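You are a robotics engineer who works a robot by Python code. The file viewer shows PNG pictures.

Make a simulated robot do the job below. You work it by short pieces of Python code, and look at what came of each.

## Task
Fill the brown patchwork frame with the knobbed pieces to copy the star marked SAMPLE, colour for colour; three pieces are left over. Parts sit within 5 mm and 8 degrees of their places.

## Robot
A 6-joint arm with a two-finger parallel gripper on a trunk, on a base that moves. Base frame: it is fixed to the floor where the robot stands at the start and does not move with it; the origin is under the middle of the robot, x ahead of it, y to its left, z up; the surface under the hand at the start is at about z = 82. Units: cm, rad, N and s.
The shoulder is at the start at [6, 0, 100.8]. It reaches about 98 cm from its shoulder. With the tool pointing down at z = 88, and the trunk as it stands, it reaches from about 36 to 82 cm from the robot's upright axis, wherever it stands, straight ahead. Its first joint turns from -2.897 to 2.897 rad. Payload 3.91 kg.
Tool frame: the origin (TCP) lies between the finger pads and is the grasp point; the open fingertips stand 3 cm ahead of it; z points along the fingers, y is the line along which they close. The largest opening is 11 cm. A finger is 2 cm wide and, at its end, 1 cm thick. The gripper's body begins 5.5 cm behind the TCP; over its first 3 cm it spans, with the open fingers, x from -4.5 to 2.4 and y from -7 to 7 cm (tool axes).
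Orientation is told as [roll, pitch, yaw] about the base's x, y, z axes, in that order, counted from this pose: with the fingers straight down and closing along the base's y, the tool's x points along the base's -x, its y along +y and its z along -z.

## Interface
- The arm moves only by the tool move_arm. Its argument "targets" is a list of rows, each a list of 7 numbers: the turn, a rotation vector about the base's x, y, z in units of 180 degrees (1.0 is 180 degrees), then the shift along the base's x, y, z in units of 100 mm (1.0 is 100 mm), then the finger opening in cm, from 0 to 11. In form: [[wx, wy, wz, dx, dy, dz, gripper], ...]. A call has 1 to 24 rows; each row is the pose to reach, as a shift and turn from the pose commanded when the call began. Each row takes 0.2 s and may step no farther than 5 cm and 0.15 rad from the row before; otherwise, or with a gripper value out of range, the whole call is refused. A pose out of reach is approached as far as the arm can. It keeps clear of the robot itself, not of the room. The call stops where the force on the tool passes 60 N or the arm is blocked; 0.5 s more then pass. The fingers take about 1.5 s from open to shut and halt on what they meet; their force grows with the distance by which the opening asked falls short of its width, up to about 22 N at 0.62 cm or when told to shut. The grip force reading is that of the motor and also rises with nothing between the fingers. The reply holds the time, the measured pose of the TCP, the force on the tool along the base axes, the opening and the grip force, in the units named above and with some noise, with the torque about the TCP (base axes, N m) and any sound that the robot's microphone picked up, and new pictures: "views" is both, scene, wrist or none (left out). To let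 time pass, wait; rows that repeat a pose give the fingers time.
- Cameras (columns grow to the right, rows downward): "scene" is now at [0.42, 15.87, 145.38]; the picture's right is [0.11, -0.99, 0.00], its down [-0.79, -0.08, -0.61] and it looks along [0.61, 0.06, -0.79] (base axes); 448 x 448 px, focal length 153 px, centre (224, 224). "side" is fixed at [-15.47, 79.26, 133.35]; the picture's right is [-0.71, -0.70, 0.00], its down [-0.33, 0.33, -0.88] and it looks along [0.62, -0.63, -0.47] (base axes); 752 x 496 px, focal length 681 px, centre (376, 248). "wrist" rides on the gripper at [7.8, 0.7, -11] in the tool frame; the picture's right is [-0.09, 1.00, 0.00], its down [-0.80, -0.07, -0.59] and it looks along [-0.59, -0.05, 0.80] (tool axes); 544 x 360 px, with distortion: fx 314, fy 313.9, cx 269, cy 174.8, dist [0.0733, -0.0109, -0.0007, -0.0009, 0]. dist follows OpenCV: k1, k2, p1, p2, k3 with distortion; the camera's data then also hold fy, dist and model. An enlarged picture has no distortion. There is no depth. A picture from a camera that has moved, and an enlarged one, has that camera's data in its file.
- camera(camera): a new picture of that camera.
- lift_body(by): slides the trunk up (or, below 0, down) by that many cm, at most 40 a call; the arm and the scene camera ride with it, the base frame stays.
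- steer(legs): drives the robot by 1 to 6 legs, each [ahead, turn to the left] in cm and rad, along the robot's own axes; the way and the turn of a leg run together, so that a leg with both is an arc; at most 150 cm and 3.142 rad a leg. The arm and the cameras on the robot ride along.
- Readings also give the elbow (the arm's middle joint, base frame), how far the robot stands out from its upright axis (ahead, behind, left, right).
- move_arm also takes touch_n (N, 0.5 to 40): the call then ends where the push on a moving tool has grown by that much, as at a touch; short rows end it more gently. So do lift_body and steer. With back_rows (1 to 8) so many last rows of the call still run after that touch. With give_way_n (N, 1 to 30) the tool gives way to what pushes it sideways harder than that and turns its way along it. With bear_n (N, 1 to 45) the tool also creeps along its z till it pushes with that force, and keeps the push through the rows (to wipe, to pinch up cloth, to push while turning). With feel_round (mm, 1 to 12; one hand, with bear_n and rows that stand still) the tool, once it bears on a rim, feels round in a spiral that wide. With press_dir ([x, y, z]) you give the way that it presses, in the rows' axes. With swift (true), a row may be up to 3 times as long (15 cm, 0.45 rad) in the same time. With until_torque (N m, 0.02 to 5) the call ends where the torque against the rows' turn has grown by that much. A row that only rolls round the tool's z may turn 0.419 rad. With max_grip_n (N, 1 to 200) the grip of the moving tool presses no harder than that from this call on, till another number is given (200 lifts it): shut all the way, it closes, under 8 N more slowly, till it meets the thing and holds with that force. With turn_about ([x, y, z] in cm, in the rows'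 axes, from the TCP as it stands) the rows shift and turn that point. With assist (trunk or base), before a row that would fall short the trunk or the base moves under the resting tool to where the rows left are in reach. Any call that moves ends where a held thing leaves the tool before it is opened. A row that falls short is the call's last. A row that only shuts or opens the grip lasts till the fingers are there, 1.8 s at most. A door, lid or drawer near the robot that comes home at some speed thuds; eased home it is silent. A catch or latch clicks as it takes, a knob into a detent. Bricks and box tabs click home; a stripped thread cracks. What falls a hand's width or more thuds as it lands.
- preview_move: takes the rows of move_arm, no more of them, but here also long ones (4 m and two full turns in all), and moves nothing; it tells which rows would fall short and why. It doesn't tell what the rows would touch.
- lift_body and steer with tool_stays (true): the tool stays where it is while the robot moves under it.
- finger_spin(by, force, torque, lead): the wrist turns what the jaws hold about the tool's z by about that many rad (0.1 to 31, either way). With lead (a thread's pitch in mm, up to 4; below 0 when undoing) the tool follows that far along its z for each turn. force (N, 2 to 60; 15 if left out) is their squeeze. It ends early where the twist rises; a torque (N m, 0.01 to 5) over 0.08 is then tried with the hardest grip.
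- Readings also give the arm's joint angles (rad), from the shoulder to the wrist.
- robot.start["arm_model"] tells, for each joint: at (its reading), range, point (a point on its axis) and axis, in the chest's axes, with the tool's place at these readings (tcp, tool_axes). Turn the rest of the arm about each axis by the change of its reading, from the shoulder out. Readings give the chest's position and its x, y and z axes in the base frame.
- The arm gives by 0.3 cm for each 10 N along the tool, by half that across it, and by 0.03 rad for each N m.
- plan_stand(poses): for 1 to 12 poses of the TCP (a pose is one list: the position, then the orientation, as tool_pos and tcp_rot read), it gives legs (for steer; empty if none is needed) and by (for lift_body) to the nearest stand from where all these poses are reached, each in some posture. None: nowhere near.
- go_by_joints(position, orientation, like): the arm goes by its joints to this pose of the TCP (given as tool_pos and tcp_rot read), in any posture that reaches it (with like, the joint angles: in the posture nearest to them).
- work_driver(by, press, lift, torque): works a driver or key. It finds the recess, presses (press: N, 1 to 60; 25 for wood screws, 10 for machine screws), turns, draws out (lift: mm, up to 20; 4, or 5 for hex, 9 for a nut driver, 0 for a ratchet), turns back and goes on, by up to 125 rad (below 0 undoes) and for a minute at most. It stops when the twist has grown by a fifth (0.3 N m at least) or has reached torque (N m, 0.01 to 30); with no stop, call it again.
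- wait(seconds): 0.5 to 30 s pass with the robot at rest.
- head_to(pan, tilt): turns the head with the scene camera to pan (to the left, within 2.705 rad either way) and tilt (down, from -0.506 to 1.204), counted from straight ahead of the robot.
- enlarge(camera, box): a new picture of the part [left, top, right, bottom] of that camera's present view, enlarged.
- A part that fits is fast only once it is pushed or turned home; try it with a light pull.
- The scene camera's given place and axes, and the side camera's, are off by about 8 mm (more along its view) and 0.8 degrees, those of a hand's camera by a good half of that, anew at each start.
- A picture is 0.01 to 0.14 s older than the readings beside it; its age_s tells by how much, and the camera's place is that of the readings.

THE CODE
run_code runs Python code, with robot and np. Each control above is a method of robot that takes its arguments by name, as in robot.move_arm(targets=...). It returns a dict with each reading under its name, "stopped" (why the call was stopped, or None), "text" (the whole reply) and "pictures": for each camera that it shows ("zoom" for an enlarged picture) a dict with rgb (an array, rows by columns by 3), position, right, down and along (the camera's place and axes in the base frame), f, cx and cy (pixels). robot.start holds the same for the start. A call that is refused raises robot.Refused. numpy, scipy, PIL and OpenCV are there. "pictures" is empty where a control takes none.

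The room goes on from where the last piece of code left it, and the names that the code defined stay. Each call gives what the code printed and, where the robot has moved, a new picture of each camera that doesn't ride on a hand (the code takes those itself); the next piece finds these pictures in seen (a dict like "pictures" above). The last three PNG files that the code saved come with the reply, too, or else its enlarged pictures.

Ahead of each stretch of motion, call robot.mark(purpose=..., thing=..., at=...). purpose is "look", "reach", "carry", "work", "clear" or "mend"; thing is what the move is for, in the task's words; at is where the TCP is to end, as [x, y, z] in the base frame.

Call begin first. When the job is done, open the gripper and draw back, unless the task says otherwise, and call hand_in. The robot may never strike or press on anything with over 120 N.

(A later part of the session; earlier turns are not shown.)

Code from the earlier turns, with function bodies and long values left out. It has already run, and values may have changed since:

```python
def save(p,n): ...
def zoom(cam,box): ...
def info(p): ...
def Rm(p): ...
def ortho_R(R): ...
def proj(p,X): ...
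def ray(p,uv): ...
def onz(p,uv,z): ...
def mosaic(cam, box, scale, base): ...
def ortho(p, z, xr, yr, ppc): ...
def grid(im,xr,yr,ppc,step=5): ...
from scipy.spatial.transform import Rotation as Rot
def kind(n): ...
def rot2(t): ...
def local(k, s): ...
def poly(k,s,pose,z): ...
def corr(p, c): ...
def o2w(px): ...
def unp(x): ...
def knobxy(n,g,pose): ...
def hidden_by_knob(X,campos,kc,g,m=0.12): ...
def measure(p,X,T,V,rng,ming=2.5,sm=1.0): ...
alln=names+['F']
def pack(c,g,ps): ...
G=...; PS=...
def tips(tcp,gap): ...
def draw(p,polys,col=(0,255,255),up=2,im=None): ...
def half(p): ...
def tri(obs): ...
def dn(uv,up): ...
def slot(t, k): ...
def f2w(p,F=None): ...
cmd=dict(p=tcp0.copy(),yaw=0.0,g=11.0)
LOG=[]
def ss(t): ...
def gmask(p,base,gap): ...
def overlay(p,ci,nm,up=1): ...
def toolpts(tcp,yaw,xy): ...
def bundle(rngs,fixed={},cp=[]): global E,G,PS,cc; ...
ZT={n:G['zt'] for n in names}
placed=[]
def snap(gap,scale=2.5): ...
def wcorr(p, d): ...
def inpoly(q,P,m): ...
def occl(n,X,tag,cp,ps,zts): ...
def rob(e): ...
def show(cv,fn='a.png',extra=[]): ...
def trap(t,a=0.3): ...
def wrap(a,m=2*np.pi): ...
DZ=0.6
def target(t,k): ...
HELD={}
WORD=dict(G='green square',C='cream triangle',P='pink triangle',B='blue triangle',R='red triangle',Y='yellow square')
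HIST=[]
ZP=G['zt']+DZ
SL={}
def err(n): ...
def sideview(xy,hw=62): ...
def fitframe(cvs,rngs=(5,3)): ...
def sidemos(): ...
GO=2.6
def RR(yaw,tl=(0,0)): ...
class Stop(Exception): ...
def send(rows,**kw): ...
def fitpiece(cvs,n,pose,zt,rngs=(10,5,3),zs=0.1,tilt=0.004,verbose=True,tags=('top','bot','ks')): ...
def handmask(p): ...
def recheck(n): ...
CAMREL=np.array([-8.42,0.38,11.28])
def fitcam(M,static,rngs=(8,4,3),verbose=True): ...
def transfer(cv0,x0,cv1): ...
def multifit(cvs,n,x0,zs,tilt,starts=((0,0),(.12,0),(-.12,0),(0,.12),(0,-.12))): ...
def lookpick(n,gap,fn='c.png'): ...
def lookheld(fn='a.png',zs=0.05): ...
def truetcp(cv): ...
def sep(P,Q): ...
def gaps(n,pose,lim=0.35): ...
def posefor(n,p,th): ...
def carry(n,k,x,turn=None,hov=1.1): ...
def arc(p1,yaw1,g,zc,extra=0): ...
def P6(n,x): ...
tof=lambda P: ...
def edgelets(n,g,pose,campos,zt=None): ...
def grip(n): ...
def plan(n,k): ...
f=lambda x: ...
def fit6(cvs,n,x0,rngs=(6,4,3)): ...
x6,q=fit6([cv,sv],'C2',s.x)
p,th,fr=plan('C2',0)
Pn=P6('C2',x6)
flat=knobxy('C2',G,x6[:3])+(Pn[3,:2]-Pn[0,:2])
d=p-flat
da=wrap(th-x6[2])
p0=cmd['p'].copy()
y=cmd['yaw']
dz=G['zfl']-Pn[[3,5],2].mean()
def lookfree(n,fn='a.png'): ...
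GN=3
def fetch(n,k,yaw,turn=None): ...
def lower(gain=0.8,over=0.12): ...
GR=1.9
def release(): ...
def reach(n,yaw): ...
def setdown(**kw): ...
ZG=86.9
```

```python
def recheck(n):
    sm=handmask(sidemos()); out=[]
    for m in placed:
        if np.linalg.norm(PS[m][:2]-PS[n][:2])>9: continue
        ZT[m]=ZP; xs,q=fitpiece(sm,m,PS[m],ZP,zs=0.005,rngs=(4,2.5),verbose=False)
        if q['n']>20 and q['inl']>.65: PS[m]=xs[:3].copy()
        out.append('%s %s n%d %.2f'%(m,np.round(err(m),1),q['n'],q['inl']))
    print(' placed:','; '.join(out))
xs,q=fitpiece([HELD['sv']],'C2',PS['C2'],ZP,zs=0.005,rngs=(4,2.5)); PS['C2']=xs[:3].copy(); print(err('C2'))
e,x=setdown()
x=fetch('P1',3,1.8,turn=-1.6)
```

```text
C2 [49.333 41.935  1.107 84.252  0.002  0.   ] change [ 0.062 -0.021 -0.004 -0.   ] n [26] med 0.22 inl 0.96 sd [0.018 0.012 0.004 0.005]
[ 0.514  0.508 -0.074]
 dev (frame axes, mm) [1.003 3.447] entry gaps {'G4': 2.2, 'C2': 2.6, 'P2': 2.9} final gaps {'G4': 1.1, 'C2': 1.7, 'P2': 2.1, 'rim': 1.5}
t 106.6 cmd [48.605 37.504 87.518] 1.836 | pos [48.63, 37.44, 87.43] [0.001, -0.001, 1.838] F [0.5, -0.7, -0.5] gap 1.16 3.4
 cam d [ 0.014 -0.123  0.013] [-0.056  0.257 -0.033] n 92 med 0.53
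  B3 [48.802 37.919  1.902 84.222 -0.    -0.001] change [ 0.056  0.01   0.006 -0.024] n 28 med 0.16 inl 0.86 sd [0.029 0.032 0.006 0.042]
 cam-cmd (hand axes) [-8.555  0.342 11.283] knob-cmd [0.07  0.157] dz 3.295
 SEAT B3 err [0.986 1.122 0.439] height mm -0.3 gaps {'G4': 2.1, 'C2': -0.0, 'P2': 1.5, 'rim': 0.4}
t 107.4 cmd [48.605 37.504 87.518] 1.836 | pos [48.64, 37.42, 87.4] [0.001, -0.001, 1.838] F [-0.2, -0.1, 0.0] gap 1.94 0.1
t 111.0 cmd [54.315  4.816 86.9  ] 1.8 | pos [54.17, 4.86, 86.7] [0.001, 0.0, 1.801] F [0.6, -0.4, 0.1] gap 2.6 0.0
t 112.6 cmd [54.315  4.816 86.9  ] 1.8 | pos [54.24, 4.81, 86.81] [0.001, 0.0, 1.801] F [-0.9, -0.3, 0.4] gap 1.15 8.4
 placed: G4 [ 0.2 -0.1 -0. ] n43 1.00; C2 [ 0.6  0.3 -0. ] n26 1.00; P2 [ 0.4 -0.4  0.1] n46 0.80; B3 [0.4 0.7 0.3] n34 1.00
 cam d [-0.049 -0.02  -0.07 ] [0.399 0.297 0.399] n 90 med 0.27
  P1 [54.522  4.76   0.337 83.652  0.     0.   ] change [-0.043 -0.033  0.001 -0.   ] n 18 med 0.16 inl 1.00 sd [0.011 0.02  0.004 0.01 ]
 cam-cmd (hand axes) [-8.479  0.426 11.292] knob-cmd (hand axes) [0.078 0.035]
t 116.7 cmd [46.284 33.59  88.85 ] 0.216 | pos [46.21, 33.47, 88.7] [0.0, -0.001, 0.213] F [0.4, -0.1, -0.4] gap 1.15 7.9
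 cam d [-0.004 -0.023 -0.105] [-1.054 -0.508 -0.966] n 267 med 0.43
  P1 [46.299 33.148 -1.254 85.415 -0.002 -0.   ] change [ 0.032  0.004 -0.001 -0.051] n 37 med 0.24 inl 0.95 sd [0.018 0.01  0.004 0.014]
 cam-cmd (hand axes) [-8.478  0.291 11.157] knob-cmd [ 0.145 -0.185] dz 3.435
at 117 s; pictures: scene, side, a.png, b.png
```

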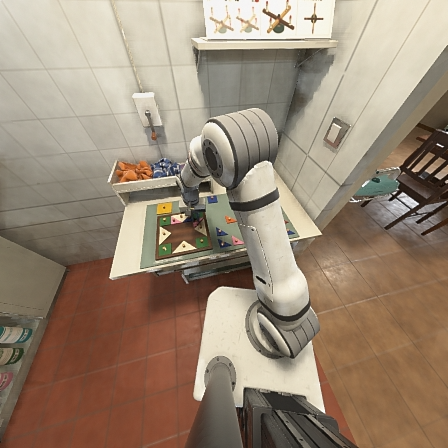

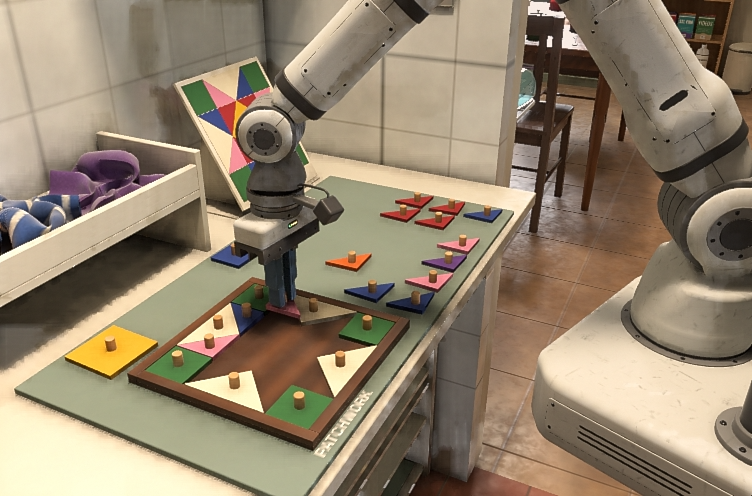

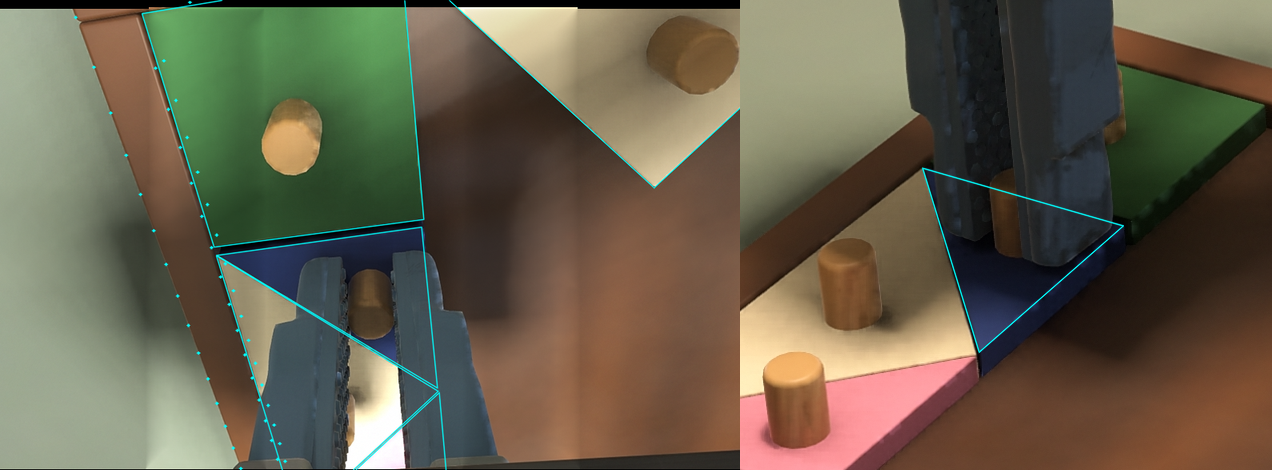

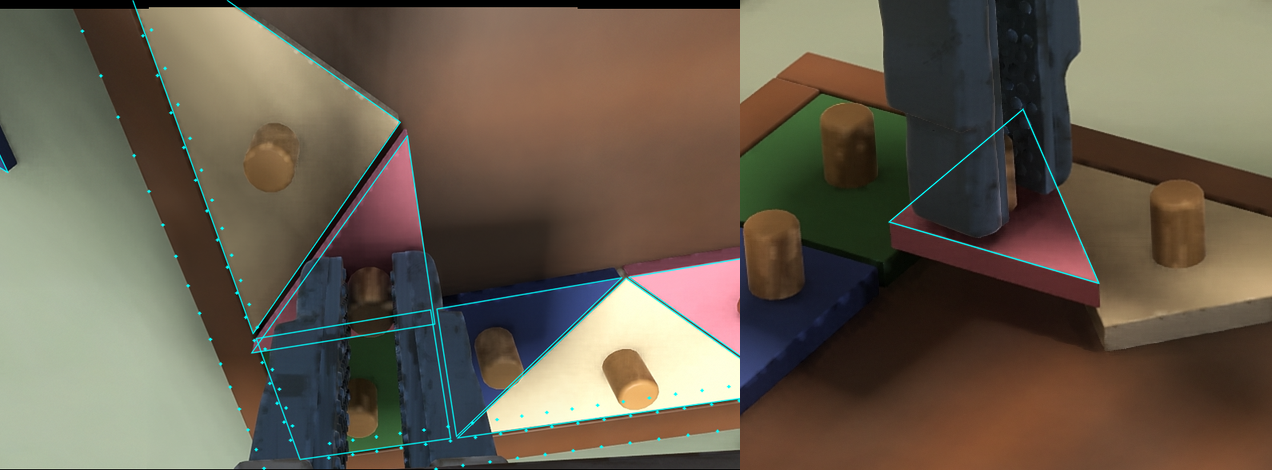

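```python
_send=send; GC=0.0
def send(rows,**kw):
    rows=[list(r) for r in rows]
    for r in rows:
        if r[4]==0: r[4]=GC
    return _send(rows,**kw)
def grip(n):
    r=send([[*cmd['p'],cmd['yaw'],0.0]],max_grip_n=GN); assert 0.95<r['finger_gap']<1.35 and r['gripper_force']>1.5; return r
def fetch(n,k,yaw,turn=None):
    prev=HELD['n']
    if cmd['g']<1.3: release()
    ZT[prev]=ZP; reach(n,yaw); recheck(prev); grip(n); x=lookpick(n,1.1); SL[n]=k; carry(n,k,x,turn,hov=1.35); return lookheld('b.png')
e,x=setdown(over=0.05)
GC=1.03
x=fetch('B1',3,0.25,turn=0)
```

```text
dev (frame axes, mm) [0.563 1.964] entry gaps {'G4': 2.2, 'C1': 2.2, 'B3': 2.3} final gaps {'G4': 1.3, 'C1': 1.2, 'B3': 1.6, 'rim': 1.5}
t 117.9 cmd [46.43  33.578 87.635] 0.221 | pos [46.44, 33.64, 87.51] [-0.001, -0.001, 0.222] F [0.3, 0.6, 0.0] gap 1.15 8.0
 cam d [ 0.072  0.049 -0.003] [-0.353 -1.108 -0.827] n 232 med 0.44
  P1 [46.534 33.3   -1.249 84.328 -0.001  0.   ] change [ 0.032  0.004 -0.005 -0.058] n 34 med 0.21 inl 0.91 sd [0.019 0.01  0.004 0.015]
 cam-cmd (hand axes) [-8.351  0.403 11.297] knob-cmd [ 0.232 -0.021] dz 3.307
 SEAT P1 err [ 1.257  1.003 -0.076] height mm 0.8 gaps {'G4': 0.1, 'C1': 2.9, 'B3': 0.6, 'rim': 2.5}
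t 118.5 cmd [46.43  33.578 87.635] 0.221 | pos [46.46, 33.64, 87.49] [-0.001, -0.001, 0.222] F [0.1, -0.1, 0.5] gap 1.92 0.0
t 121.0 cmd [41.884 20.999 86.9  ] 0.25 | pos [41.84, 21.02, 86.95] [-0.004, -0.002, 0.247] F [-0.7, 0.1, -0.5] gap 2.63 0.1
 placed: G4 [ 0.3 -0.2  0.1] n29 1.00; C1 [ 0.2 -0.5 -0.1] n46 0.98; B3 [0.4 0.8 0.3] n34 1.00; P1 [1.2 1.1 0. ] n44 1.00
t 122.4 cmd [41.884 20.999 86.9  ] 0.25 | pos [41.87, 21.03, 86.93] [-0.004, 0.0, 0.247] F [-0.3, -0.2, 0.2] gap 1.13 2.8
 cam d [-0.06   0.059  0.009] [-0.104 -1.427 -0.886] n 185 med 0.38
  B1 [42.244 20.828  0.257 83.652  0.    -0.001] change [ 0.029 -0.104  0.002 -0.   ] n 24 med 0.31 inl 1.00 sd [0.012 0.024 0.005 0.01 ]
 cam-cmd (hand axes) [-8.447  0.496 11.351] knob-cmd (hand axes) [ 0.102 -0.052]
t 124.7 cmd [39.072 31.37  88.85 ] 0.316 | pos [39.13, 31.28, 88.88] [0.001, -0.001, 0.318] F [0.3, -0.2, -0.7] gap 1.13 3.5
 cam d [ 0.025 -0.045  0.023] [-0.585 -1.122 -0.715] n 196 med 0.27
  B1 [39.458 31.194  0.328 85.572  0.001 -0.002] change [-0.004  0.007 -0.002  0.004] n 60 med 0.27 inl 0.85 sd [0.019 0.02  0.005 0.02 ]
 cam-cmd (hand axes) [-8.464  0.337 11.308] knob-cmd [ 0.128 -0.05 ] dz 3.278
at 125 s; pictures: scene, side, a.png, b.png
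```

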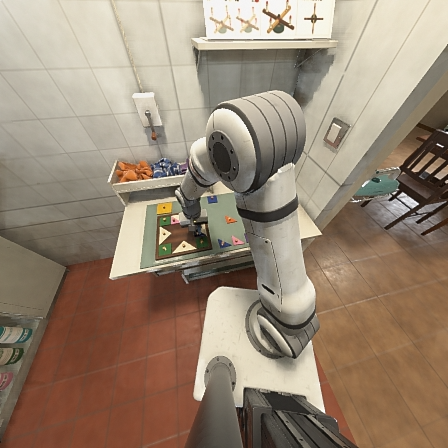

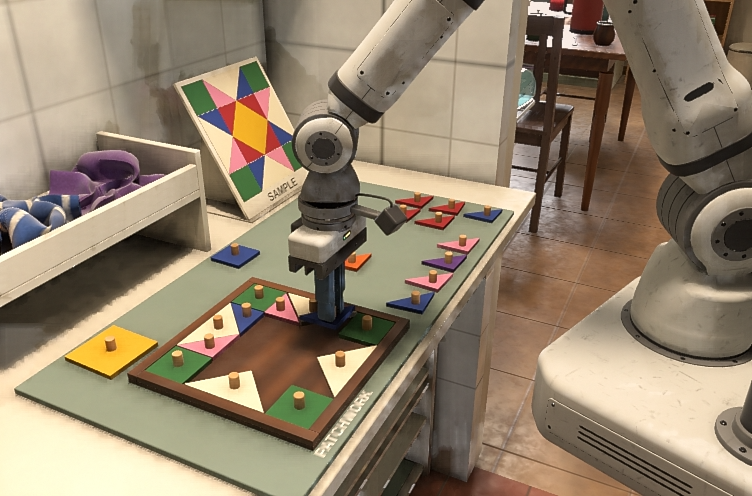

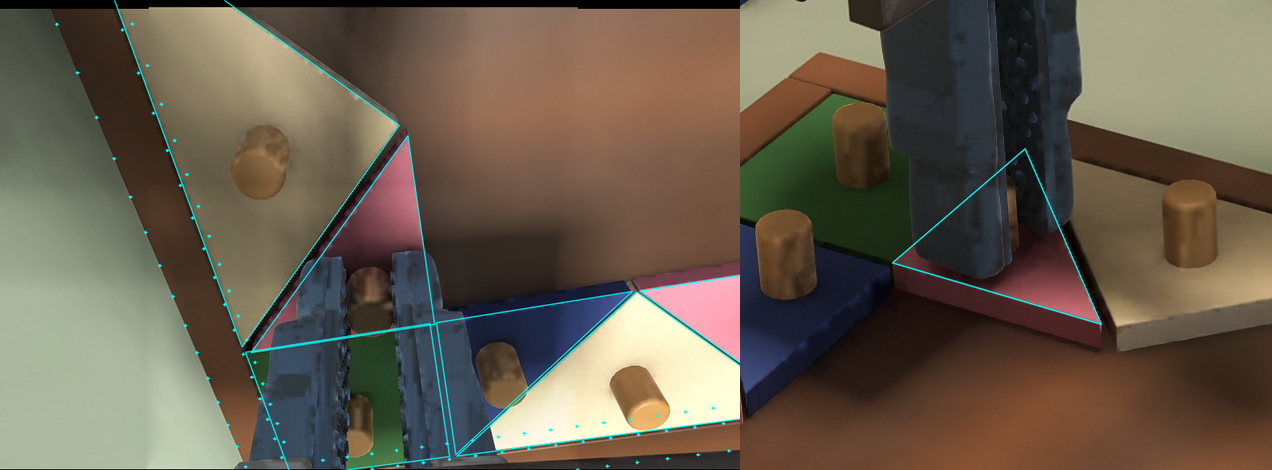

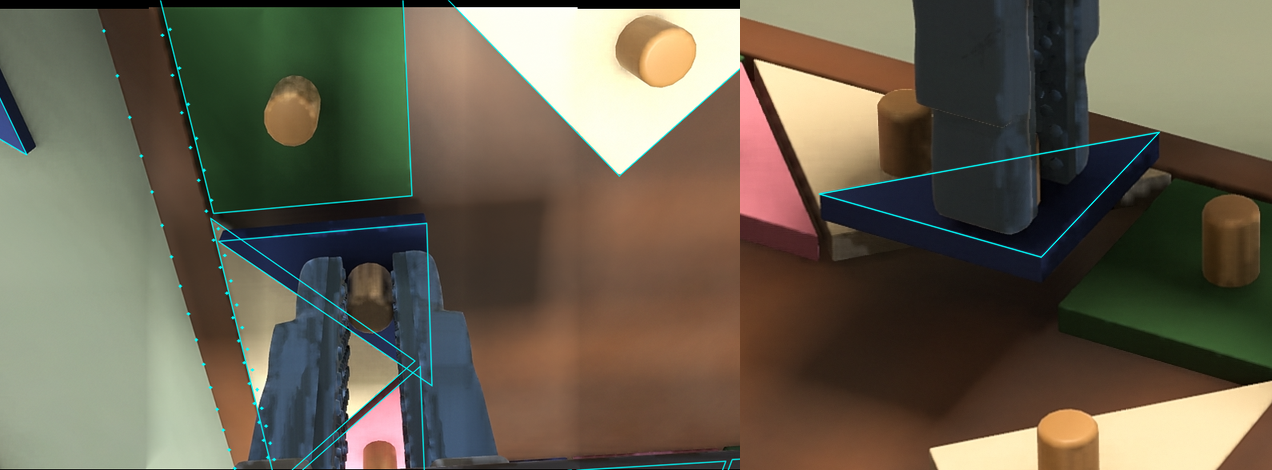

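```python
def aeof(h):
    c=h['cmd']; R=c.get('R',RR(c['yaw'])); return h['cv']['position']-R.apply(CAMREL)-c['p']
def kerr(h):
    # error of the point under the fingertips, from the full camera pose
    c=h['cmd']; Rc=ortho_R(Rm(h['cv'])); return h['cv']['position']+TIPC@Rc-(c['p']-[0,0,3.2])
TIPC=np.mean([ortho_R(Rm(h['cv']))@(h['cmd']['p']-[0,0,3.2]-h['cv']['position']) for h in HIST if abs(aeof(h)).max()<.4],0)
prs=[]
for a,b in zip(HIST[:-1],HIST[1:]):
    if a['n']==b['n'] and 0.8<a['cmd']['p'][2]-b['cmd']['p'][2]<1.6 and a['n']!='G1':
        prs.append((kerr(a),kerr(b),b['cmd']['p']-a['cmd']['p'])); print(a['n'],round(a['cmd']['yaw'],2),kerr(a),kerr(b),prs[-1][2])
a,b,c=[np.array(v) for v in zip(*prs)]
Xr=np.r_[np.c_[a[:,0],c[:,0],np.ones(len(a)),np.zeros(len(a))],np.c_[a[:,1],c[:,1],np.zeros(len(a)),np.ones(len(a))]]; yr_=np.r_[b[:,0],b[:,1]]
co=np.linalg.lstsq(Xr,yr_,rcond=None)[0]; print(co,np.std(yr_-Xr@co),np.std((b-a)[:,:2]))
```

```text
G4 0.32 [-0.03   0.016 -0.051] [-0.001 -0.005  0.068] [ 0.203 -0.067 -1.2  ]
G3 0.26 [-0.003 -0.068 -0.062] [0.034 0.007 0.008] [-0.045 -0.045 -1.049]
G2 0.29 [ 0.053 -0.131 -0.132] [-0.013 -0.091  0.   ] [ 0.156  0.305 -1.2  ]
C1 -0.34 [0.079 0.079 0.033] [0.11  0.04  0.056] [-0.233 -0.296 -1.228]
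C3 1.95 [ 0.175 -0.184  0.166] [ 0.124 -0.165 -0.011] [-0.181  0.241 -1.227]
C4 -0.57 [0.128 0.177 0.036] [0.144 0.107 0.088] [-0.238 -0.357 -1.105]
P2 0.25 [0.099 0.097 0.046] [0.141 0.059 0.003] [ 0.328  0.07  -1.445]
B3 1.84 [ 0.054 -0.234  0.011] [ 0.028 -0.075 -0.002] [ 0.273  0.275 -1.332]
P1 0.22 [ 0.009 -0.143 -0.136] [ 0.095  0.021 -0.002] [ 0.147 -0.012 -1.215]
[ 0.412 -0.08   0.051  0.007] 0.04131287952834459 0.06652870999814603
at 125 s; pictures: none, as the robot has not moved
```

```python
def lower(over=0.1):
    n,k,x=HELD['n'],HELD['k'],HELD['x']; p,th,fr=plan(n,k); cv=HELD['cv']
    dev=p+fr-knobxy(n,G,x[:3]); ae=kerr(HIST[-1])
    da=wrap(th-x[2],np.pi/2); en=cmd['p'][:2]+dev+0.52*ae[:2]-[0.045,0.005]; e=en-fr*(1+over); y=cmd['yaw']+da*0.9
    hcam=max(cv['position'][2]-x[3]+0.0,14.42)
    z=ZP+hcam-CAMREL[2]-0.02-0.15*ae[2]
    print(' dev (frame axes, mm)',rot2(-PS['F'][2])@dev*10,'entry gaps',gaps(n,posefor(n,p+fr,th)),'final gaps',gaps(n,posefor(n,p,th)))
    assert np.linalg.norm(dev)<0.5 and abs(da)<0.06 and HELD['q']['inl']>.72 and HELD['q']['n']>25 and abs(z-ZG-DZ)<.35 and abs(HELD['chg'][[0,1,3]]).max()<0.08,(dev,da,z)
    robot.mark(purpose='carry',thing=WORD[n[0]],at=[float(e[0]),float(e[1]),float(z)])
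    r=send([[*en,z+0.9,y,0],[*en,z+0.3,y,0],[*(0.4*en+0.6*e),z+0.1,y,0],[*e,z,y,0]])
    PS[n]=posefor(n,p,x[2]+da); ZT[n]=ZP
    return r
e,x=setdown()
x=fetch('B2',2,0.45,turn=-1.6)
```

```text
dev (frame axes, mm) [ 0.216 -0.811] entry gaps {'G3': 2.1, 'C1': 2.1, 'P1': 2.8} final gaps {'G3': 0.3, 'C1': 1.4, 'rim': 1.5}
t 125.8 cmd [39.022 30.951 87.53 ] 0.312 | pos [39.0, 30.9, 87.36] [0.0, -0.002, 0.311] F [-0.3, 1.5, 1.3] gap 1.14 3.6
 cam d [-0.035  0.005 -0.005] [-0.455 -1.307 -0.682] n 158 med 0.37
  B1 [39.42  30.642  0.319 84.209 -0.001  0.002] change [-0.021 -0.059 -0.002 -0.001] n 39 med 0.17 inl 0.95 sd [0.021 0.022 0.006 0.023]
 cam-cmd (hand axes) [-8.429  0.306 11.284] knob-cmd [ 0.142 -0.18 ] dz 3.322
 SEAT B1 err [-0.571 -1.593 -0.249] height mm -0.4 gaps {'G3': -0.4, 'C1': 0.7, 'rim': -0.0}
t 126.6 cmd [39.022 30.951 87.53 ] 0.312 | pos [39.01, 30.9, 87.34] [0.0, -0.002, 0.311] F [0.5, 0.5, -0.8] gap 1.87 0.0
t 129.0 cmd [35.638 18.879 86.9  ] 0.45 | pos [35.67, 18.91, 86.89] [-0.001, 0.002, 0.445] F [0.5, -0.5, 0.7] gap 2.58 0.0
 placed: G3 [0.3 0.6 0. ] n44 0.86; C1 [ 0.2 -0.5 -0.1] n35 1.00; P1 [1.2 1.1 0. ] n44 1.00; B1 [-0.1 -1.2 -0. ] n45 0.84
t 130.2 cmd [35.638 18.879 86.9  ] 0.45 | pos [35.7, 18.88, 86.93] [-0.001, 0.002, 0.445] F [-0.6, 0.2, 0.1] gap 1.14 1.9
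 cam d [0.051 0.15  0.017] [-0.177 -0.851  0.384] n 180 med 0.29
  B2 [35.968 18.866  0.387 83.652 -0.     0.   ] change [ 0.011 -0.022 -0.004  0.   ] n 24 med 0.09 inl 0.88 sd [0.012 0.022 0.005 0.01 ]
 cam-cmd (hand axes) [-8.284  0.525 11.363] knob-cmd (hand axes) [0.102 0.061]
t 134.2 cmd [32.912 40.376 88.85 ] -1.185 | pos [32.98, 40.31, 88.63] [-0.006, 0.0, -1.184] F [0.3, 0.7, -1.0] gap 1.14 2.8
 cam d [ 0.193  0.028 -0.096] [-0.349 -0.803  0.459] n 161 med 0.55
  B2 [32.86  40.084 -1.238 85.38  -0.002  0.001] change [0.004 0.002 0.004 0.01 ] n 47 med 0.15 inl 0.96 sd [0.017 0.014 0.005 0.019]
 cam-cmd (hand axes) [-8.311  0.541 11.138] knob-cmd [ 0.074 -0.033] dz 3.47
at 134 s; pictures: scene, side, a.png, b.png
```

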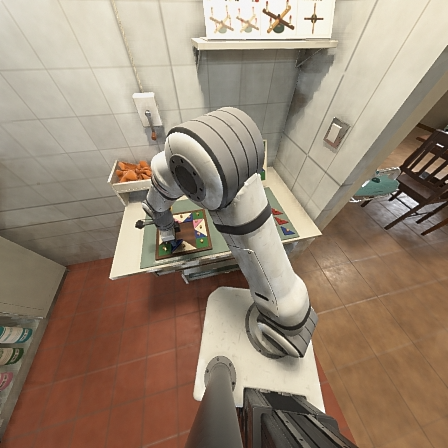

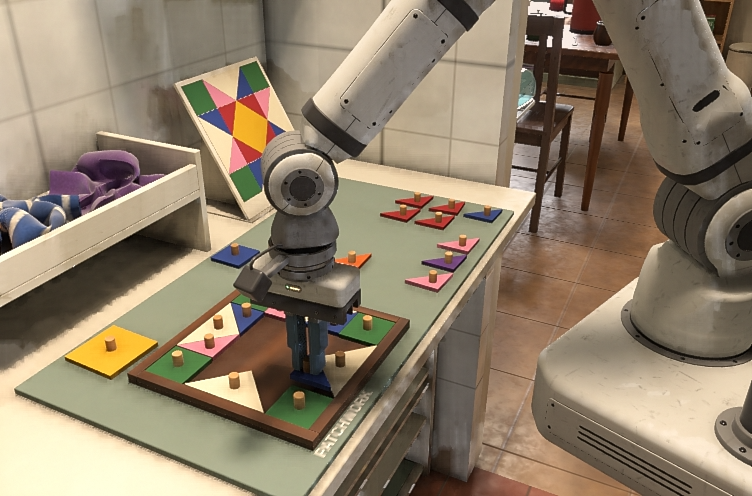

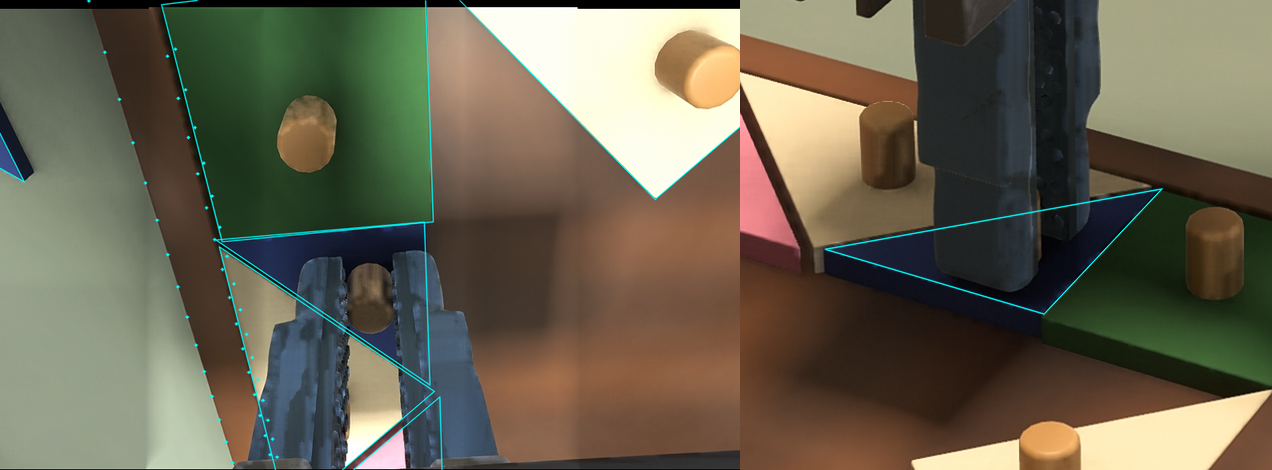

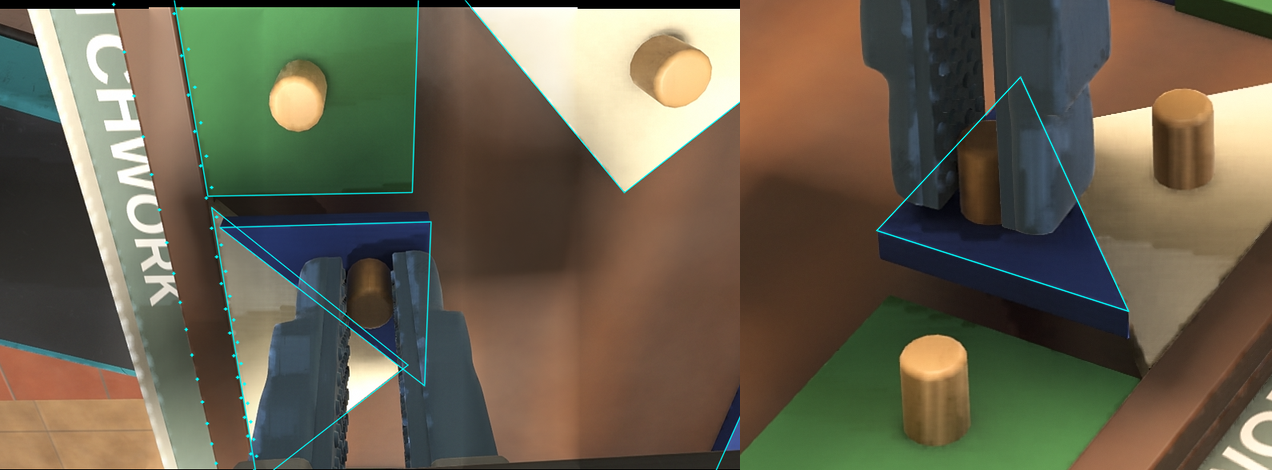

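```python
_arc=arc
def arc(p1,yaw1,g,zc,extra=0):
    rows,sw=_arc(p1,yaw1,g,zc,extra); dy=yaw1-cmd['yaw']
    if sw and len(rows)==24 and 2.4<abs(dy)<3.215:
        inc=np.r_[0.03,np.full(21,(abs(dy)-0.08)/21),0.05,0]*np.sign(dy)
        for r,a in zip(rows,cmd['yaw']+np.cumsum(inc)): r[3]=a
        sw=False
    return rows,sw
GC=1.03
e,x=setdown()
release(); GC=0.98
x=fetch('P4',2,-1.22,turn=3.15)
```

```text
dev (frame axes, mm) [-1.453  0.838] entry gaps {'G1': 2.5, 'C4': 2.5} final gaps {'G1': 1.6, 'C4': 1.6, 'rim': 1.5}
t 135.4 cmd [32.521 40.37  87.583] -1.194 | pos [32.51, 40.38, 87.39] [-0.005, 0.0, -1.191] F [0.1, 0.1, -0.1] gap 1.15 2.8
 cam d [ 0.174  0.053 -0.062] [-0.48  -1.099  0.932] n 134 med 0.55
  B2 [32.49  40.18  -1.249 84.253  0.001  0.   ] change [-0.016 -0.     0.002  0.028] n 27 med 0.28 inl 0.96 sd [0.024 0.018 0.006 0.025]
 cam-cmd (hand axes) [-8.396  0.601 11.259] knob-cmd [0.097 0.067] dz 3.329
 SEAT B2 err [ 0.469  0.333 -0.108] height mm 0.0 gaps {'G1': 1.2, 'C4': 2.2, 'rim': 2.0}
t 135.9 cmd [32.521 40.37  87.583] -1.194 | pos [32.6, 40.25, 87.41] [-0.005, 0.0, -1.191] F [0.1, 0.4, 0.3] gap 1.85 0.1
t 139.4 cmd [41.806  0.823 86.9  ] -1.22 | pos [41.74, 0.92, 86.62] [-0.001, -0.002, -1.22] F [-0.3, -0.2, 0.2] gap 2.56 0.0
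 placed: G1 [-0.4  0.4 -0.1] n28 1.00; C4 [-0.2 -0.7 -0.1] n25 1.00; B2 [ 0.5  0.1 -0.2] n35 1.00
t 140.8 cmd [41.806  0.823 86.9  ] -1.22 | pos [41.68, 1.03, 86.77] [0.001, -0.002, -1.22] F [-0.9, 0.2, 2.5] gap 1.14 5.3
 cam d [-0.005  0.162  0.029] [ 0.042 -0.148  0.313] n 80 med 0.27
  P4 [42.12   0.618  0.285 83.652 -0.    -0.   ] change [ 0.027  0.026 -0.006 -0.   ] n 24 med 0.13 inl 1.00 sd [0.023 0.011 0.005 0.01 ]
 cam-cmd (hand axes) [-8.637  0.439 11.263] knob-cmd (hand axes) [0.084 0.035]
Traceback (most recent call last):
  File "code44", line 13, in fetch
    ZT[prev]=ZP; reach(n,yaw); recheck(prev); grip(n); x=lookpick(n,1.1); SL[n]=k; carry(n,k,x,turn,hov=1.35); return lookheld('b.png')
                                                                                   ~~~~~^^^^^^^^^^^^^^^^^^^^^
  File "code31", line 31, in carry
    rows,sw=arc(end,cmd['yaw']+dth,0.0,91.6)
            ~~~^^^^^^^^^^^^^^^^^^^^^^^^^^^^^
  File "code47", line 4, in arc
    rows,sw=_arc(p1,yaw1,g,zc,extra); dy=yaw1-cmd['yaw']
            ~~~~^^^^^^^^^^^^^^^^^^^^
  File "code32", line 14, in arc
    assert 'every row is in reach' in pv,pv
           ^^^^^^^^^^^^^^^^^^^^^^^^^^^^^
AssertionError: would fall short: row 21, 22, 23, 24 (row 21: joint 6 at its end (1 is at the shoulder); short by 0.5 cm and 2.147 rad; another posture of the arm reaches the last pose; with assist the robot looks for a place from which the rows are in reach)
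at 141 s; pictures: scene, side, a.png
```

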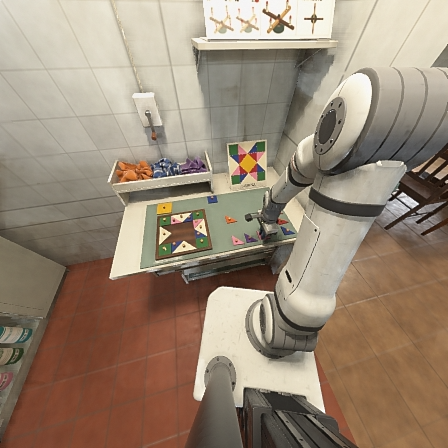

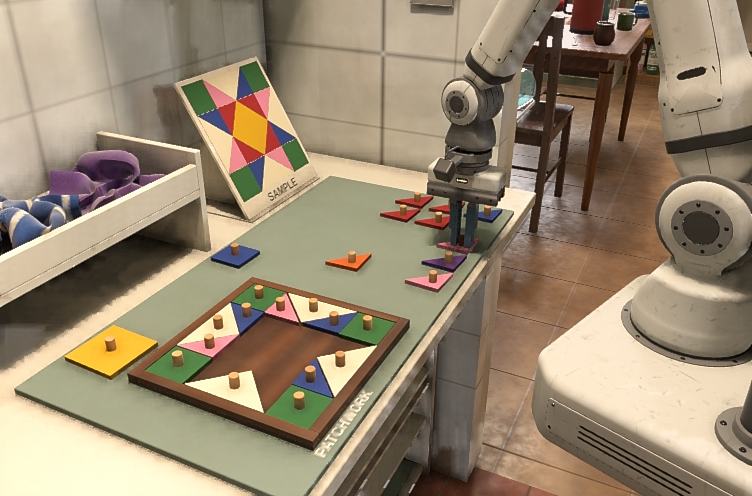

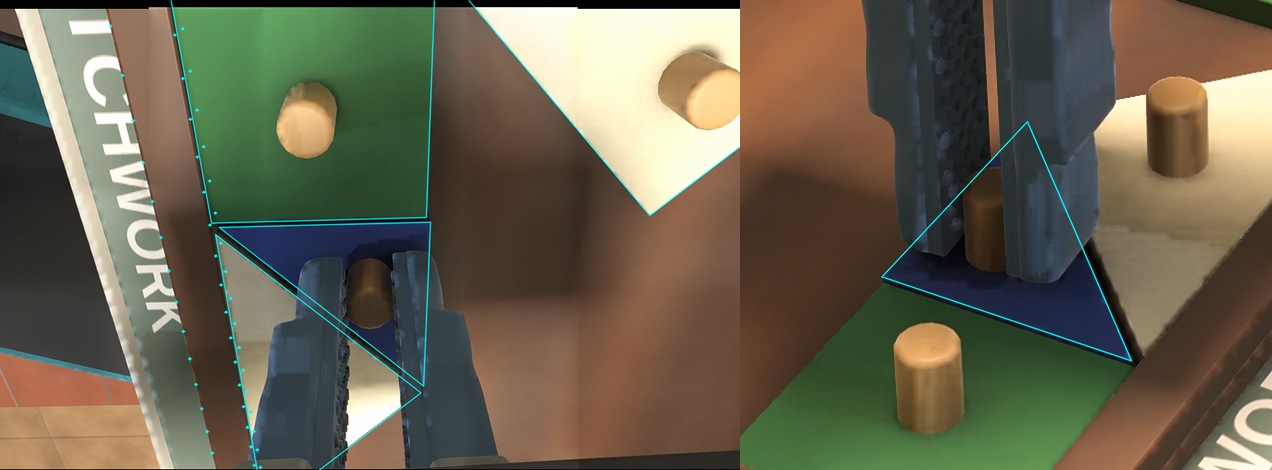

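```python
def rel_rows(rows):
    t=[]
    for r in rows:
        v=(RR(r[3],r[5:7])*cmd['R'].inv()).as_rotvec(); dy=r[3]-cmd['yaw']
        if abs(dy)>3.0: v=np.array([0,0,dy])
        t.append([float(a) for a in (*(v/np.pi),*((r[:3]-cmd['p'])/10),r[4])])
    return t
def full(rows):
    rows=np.array([list(r)+[0,0][:7-len(r)] for r in rows],float); rows[rows[:,4]==0,4]=GC; return rows
def send(rows,**kw):
    rows=full(rows); r=robot.move_arm(targets=rel_rows(rows),**kw)
    cmd.update(p=rows[-1,:3].copy(),yaw=rows[-1,3],g=rows[-1,4],R=RR(rows[-1,3],rows[-1,5:7])); LOG.append((dict(cmd),{k:v for k,v in r.items() if k!='pictures'}))
    print('t',r['time'],'cmd',cmd['p'],round(cmd['yaw'],3),'| pos',r['tool_pos'],r['tcp_rot'],'F',r['force'],'gap',r['finger_gap'],r['gripper_force'])
    if 'sound' in r['text'] or 'short' in r['text']: print(r['text'])
    if r['stopped']:
        cmd.update(p=np.array(r['tool_pos'])+[0,0,.1],yaw=r['tcp_rot'][2],R=Rot.from_euler('xyz',r['tcp_rot'])); raise Stop(r['stopped'])
    return r
def arc(p1,yaw1,g,zc,extra=0):
    p0=cmd['p']; y0=cmd['yaw']; p1=np.asarray(p1,float); D=np.linalg.norm((p1-p0)[:2]); dy=yaw1-y0
    a=0.3 if max(D/4.6,abs(dy)/0.145)<8 else 0.19
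    Nx=int(np.ceil(max(D/(1-a)/4.6,abs(dy)/(1-a)/0.147,5))); Nx=min(Nx,20-extra); N=Nx+4
    rows=[]
    for i in range(1,N+1):
        s=float(trap((i-1.9)/Nx,a))
        z=p0[2]+(zc-p0[2])*ss(i/3.2)+(p1[2]-zc)*ss((i-(N-3.4))/3.4)+1.0*np.sin(np.pi*s)
        rows.append([*(p0[:2]+(p1-p0)[:2]*s),z,y0+dy*s,g])
    rows=np.array(rows)
    if N==24 and abs(dy)>2.42:
        e=max(0.04,(abs(dy)-21*0.1492)/2); rows[:,3]=y0+np.cumsum(np.r_[e,np.full(21,(abs(dy)-2*e)/21),e,0])*np.sign(dy)
    st=np.diff(np.r_[[np.r_[p0,y0,g]],rows],axis=0); assert np.linalg.norm(st[:,:3],axis=1).max()<4.99 and abs(st[:,3]).max()<0.1498
    pv=robot.preview_move(targets=rel_rows(full(rows)))['text']; assert 'every row is in reach' in pv,pv
    return rows.tolist(),False
carry('P4',2,HELD['ref'][1],3.15,hov=1.35); x=lookheld('b.png')
```

```text
t 146.0 cmd [35.429 32.944 88.85 ] 1.96 | pos [35.44, 32.65, 88.63] [0.002, -0.001, 1.956] F [0.5, -0.4, 0.2] gap 1.15 2.6
 cam d [ 0.036 -0.129 -0.069] [ 1.294 -0.979  0.357] n 253 med 0.4
  P4 [35.102 33.179  3.465 85.499 -0.002  0.001] change [-0.008 -0.004  0.003 -0.004] n 51 med 0.38 inl 0.76 sd [0.016 0.013 0.004 0.012]
 cam-cmd (hand axes) [-8.594  0.463 11.165] knob-cmd [-0.07   0.107] dz 3.351
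at 146 s; pictures: scene, side, b.png
```

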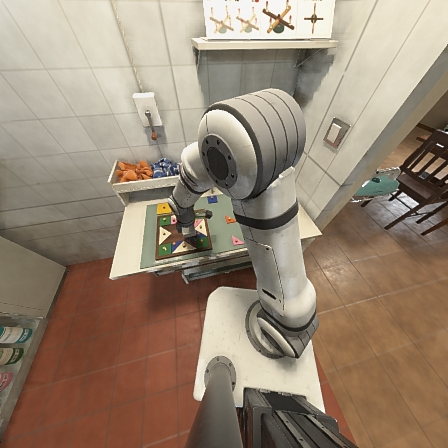

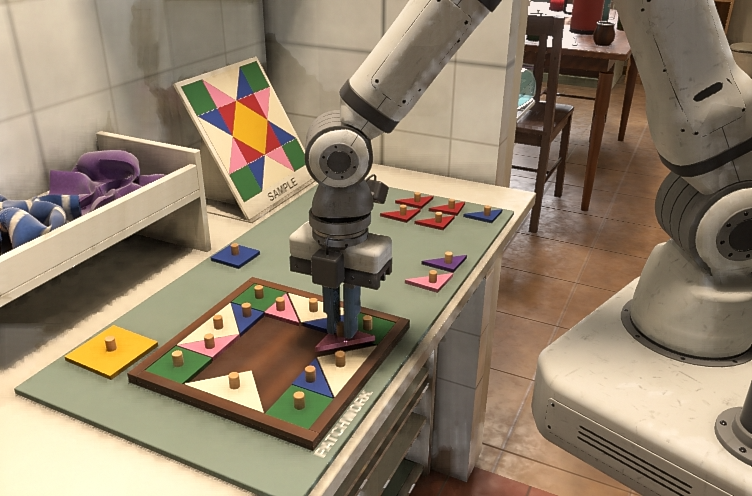

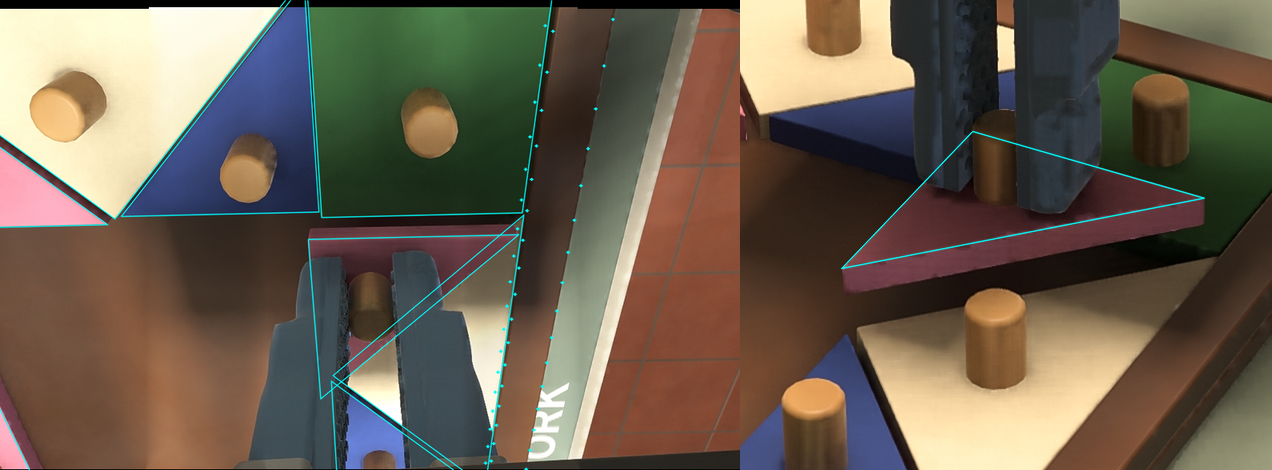

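```python
e,x=setdown()
x=fetch('B4',1,1.85,turn=-3.1)
```

```text
dev (frame axes, mm) [0.368 1.786] entry gaps {'G3': 2.0, 'C4': 2.0, 'B2': 3.2} final gaps {'G3': 0.5, 'C4': 0.7, 'B1': 2.1, 'B2': 2.4, 'rim': 1.5}
t 147.1 cmd [35.06  32.766 87.487] 1.96 | pos [35.06, 32.79, 87.28] [0.004, -0.001, 1.955] F [0.5, 0.4, 0.4] gap 1.15 3.9
 cam d [ 0.083 -0.047 -0.035] [ 0.756 -0.333  0.602] n 210 med 0.52
  P4 [34.762 33.143  3.465 84.244 -0.003  0.   ] change [-0.006  0.003  0.004 -0.014] n 27 med 0.09 inl 0.81 sd [0.015 0.015 0.005 0.015]
 cam-cmd (hand axes) [-8.483  0.385 11.279] knob-cmd [-0.04   0.249] dz 3.243
 SEAT P4 err [-0.343  0.455  0.015] height mm -0.1 gaps {'G3': 1.0, 'C4': 0.1, 'B1': 2.6, 'B2': 2.3, 'rim': 1.2}
t 148.1 cmd [35.06  32.766 87.487] 1.96 | pos [35.07, 32.8, 87.23] [0.002, 0.0, 1.964] F [0.0, 0.0, -0.8] gap 1.86 0.0
t 152.1 cmd [ 45.887 -11.498  86.9  ] 1.85 | pos [45.9, -11.56, 86.73] [0.001, -0.001, 1.847] F [-1.0, 0.5, 0.8] gap 2.64 0.0
 placed: G3 [ 0.1  0.9 -0.5] n33 0.94; C4 [-0.7 -0.2  0.1] n25 1.00; B1 [-0.1 -1.2 -0. ] n45 0.82; B2 [ 0.5  0.1 -0.2] n35 1.00; P4 [-0.4  0.6  0. ] n33 0.79
t 153.3 cmd [ 45.887 -11.498  86.9  ] 1.85 | pos [45.94, -11.62, 86.59] [0.001, -0.001, 1.847] F [0.1, -0.2, 2.7] gap 1.15 2.8
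 cam d [-0.102 -0.107 -0.041] [ 0.185  0.466 -0.484] n 139 med 0.21
  B4 [ 46.076 -11.659   0.275  83.652   0.      0.   ] change [-0.027 -0.115  0.001 -0.   ] n 20 med 0.22 inl 1.00 sd [0.012 0.021 0.004 0.01 ]
 cam-cmd (hand axes) [-8.555  0.448 11.216] knob-cmd (hand axes) [-0.003  0.065]
t 158.6 cmd [41.95  46.783 88.85 ] -1.243 | pos [41.86, 46.69, 88.8] [0.0, 0.001, -1.242] F [-0.1, 0.2, 0.0] gap 1.15 2.4
 cam d [ 0.112 -0.012  0.014] [-0.483  0.018  0.586] n 292 med 0.23
  B4 [41.828 46.618 -2.816 85.7    0.001  0.   ] change [-0.058 -0.148 -0.002  0.031] n 41 med 0.15 inl 0.90 sd [0.01  0.017 0.004 0.013]
 cam-cmd (hand axes) [-8.327  0.494 11.3  ] knob-cmd [ 0.135 -0.293] dz 3.15
at 159 s; pictures: scene, side, a.png, b.png
```

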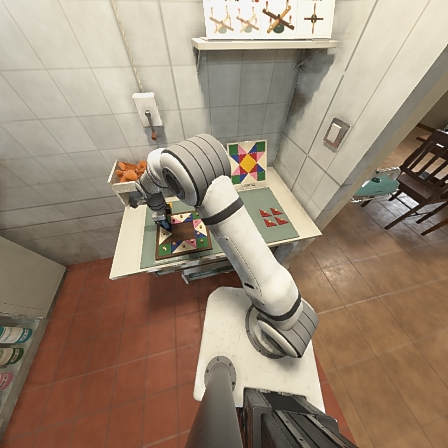

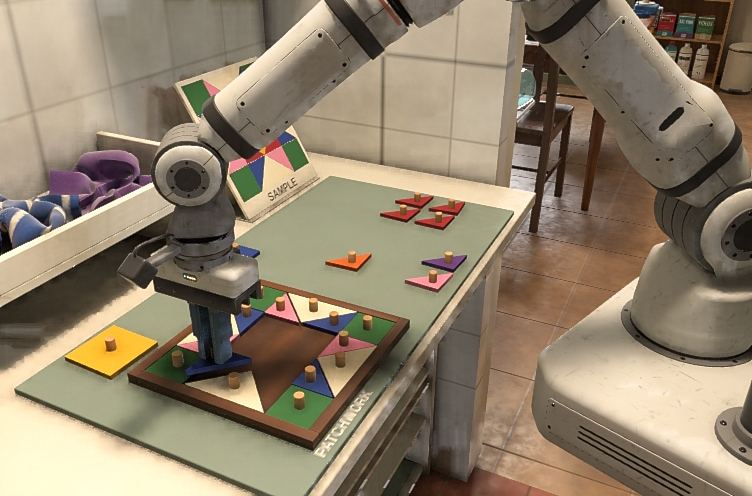

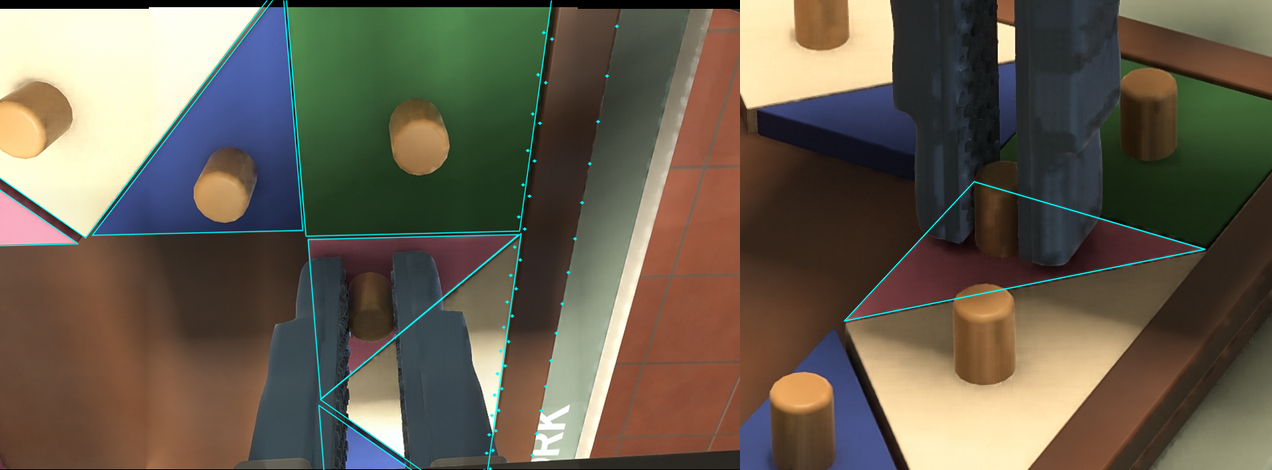

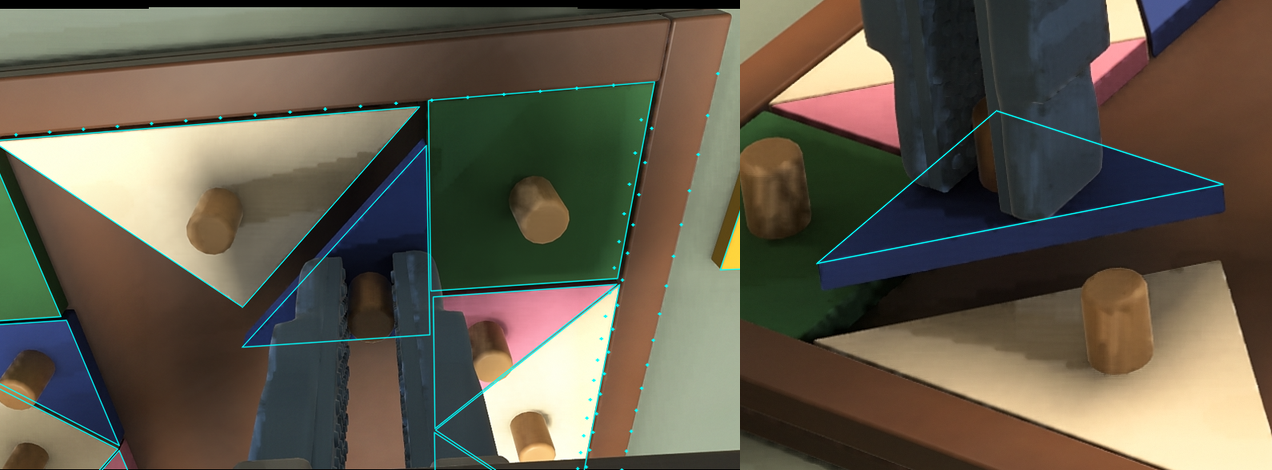

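```python
def accept(): HELD['ref']=(HELD['cv'],HELD['x']); HELD['chg']=np.zeros(4)
accept(); e,x=setdown()
x=fetch('P3',1,-1.2,turn=1.6)
```

```text
dev (frame axes, mm) [-0.372  1.88 ] entry gaps {'G2': 2.1, 'C3': 2.1, 'P2': 2.7} final gaps {'G2': 0.6, 'C3': 1.1, 'P2': 1.4, 'rim': 1.5}
t 159.6 cmd [41.93  47.247 87.401] -1.245 | pos [41.88, 47.23, 87.22] [0.001, 0.003, -1.241] F [-0.9, 0.3, 0.0] gap 1.15 2.4
 cam d [ 0.088  0.055 -0.009] [-0.722  0.093  2.178] n 287 med 0.28
  B4 [41.795 47.238 -2.811 84.276 -0.001 -0.   ] change [-0.012  0.031  0.004  0.022] n 18 med 0.24 inl 0.78 sd [0.027 0.044 0.012 0.025]
 cam-cmd (hand axes) [-8.439  0.483 11.309] knob-cmd [ 0.123 -0.135] dz 3.125
 SEAT B4 err [0.609 1.253 0.437] height mm 0.2 gaps {'G2': -0.1, 'C3': 0.4, 'P2': 2.7, 'rim': 0.1}
t 160.2 cmd [41.93  47.247 87.401] -1.245 | pos [41.89, 47.23, 87.2] [0.001, 0.003, -1.241] F [0.7, -0.3, -1.2] gap 1.85 0.1
t 163.8 cmd [37.749 12.94  86.9  ] -1.2 | pos [37.67, 12.88, 86.66] [-0.002, -0.003, -1.204] F [-0.1, 0.7, 0.0] gap 2.56 0.1
 placed: G2 [-0.4  0.5  0.2] n37 0.97; C3 [-0.7 -0.6 -0.2] n26 1.00; P2 [ 0.4 -0.4  0.2] n45 0.82; B4 [0.5 0.7 0.2] n33 0.76
t 165.0 cmd [37.749 12.94  86.9  ] -1.2 | pos [37.68, 12.89, 86.71] [-0.002, -0.003, -1.204] F [-0.4, 0.0, 0.5] gap 1.13 4.9
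 cam d [0.058 0.128 0.028] [ 0.345 -0.209  1.145] n 35 med 0.19
  P3 [37.974 12.719  0.251 83.652 -0.001 -0.   ] change [-0.064  0.017 -0.003 -0.   ] n 24 med 0.18 inl 1.00 sd [0.023 0.011 0.005 0.01 ]
 cam-cmd (hand axes) [-8.543  0.445 11.225] knob-cmd (hand axes) [ 0.061 -0.048]
t 168.9 cmd [34.692 44.174 88.85 ] 0.443 | pos [34.54, 44.17, 88.73] [0.003, -0.003, 0.444] F [0.4, 0.6, -0.2] gap 1.16 2.6
 cam d [ 0.044 -0.022 -0.025] [-0.533 -1.827 -1.033] n 268 med 0.38
  P3 [35.09  44.505  1.876 85.678  0.    -0.001] change [ 0.042  0.056 -0.023  0.021] n 28 med 0.57 inl 0.57 sd [0.03  0.053 0.008 0.039]
 cam-cmd (hand axes) [-8.408  0.333 11.272] knob-cmd [0.265 0.076] dz 3.172
at 169 s; pictures: scene, side, a.png, b.png
```

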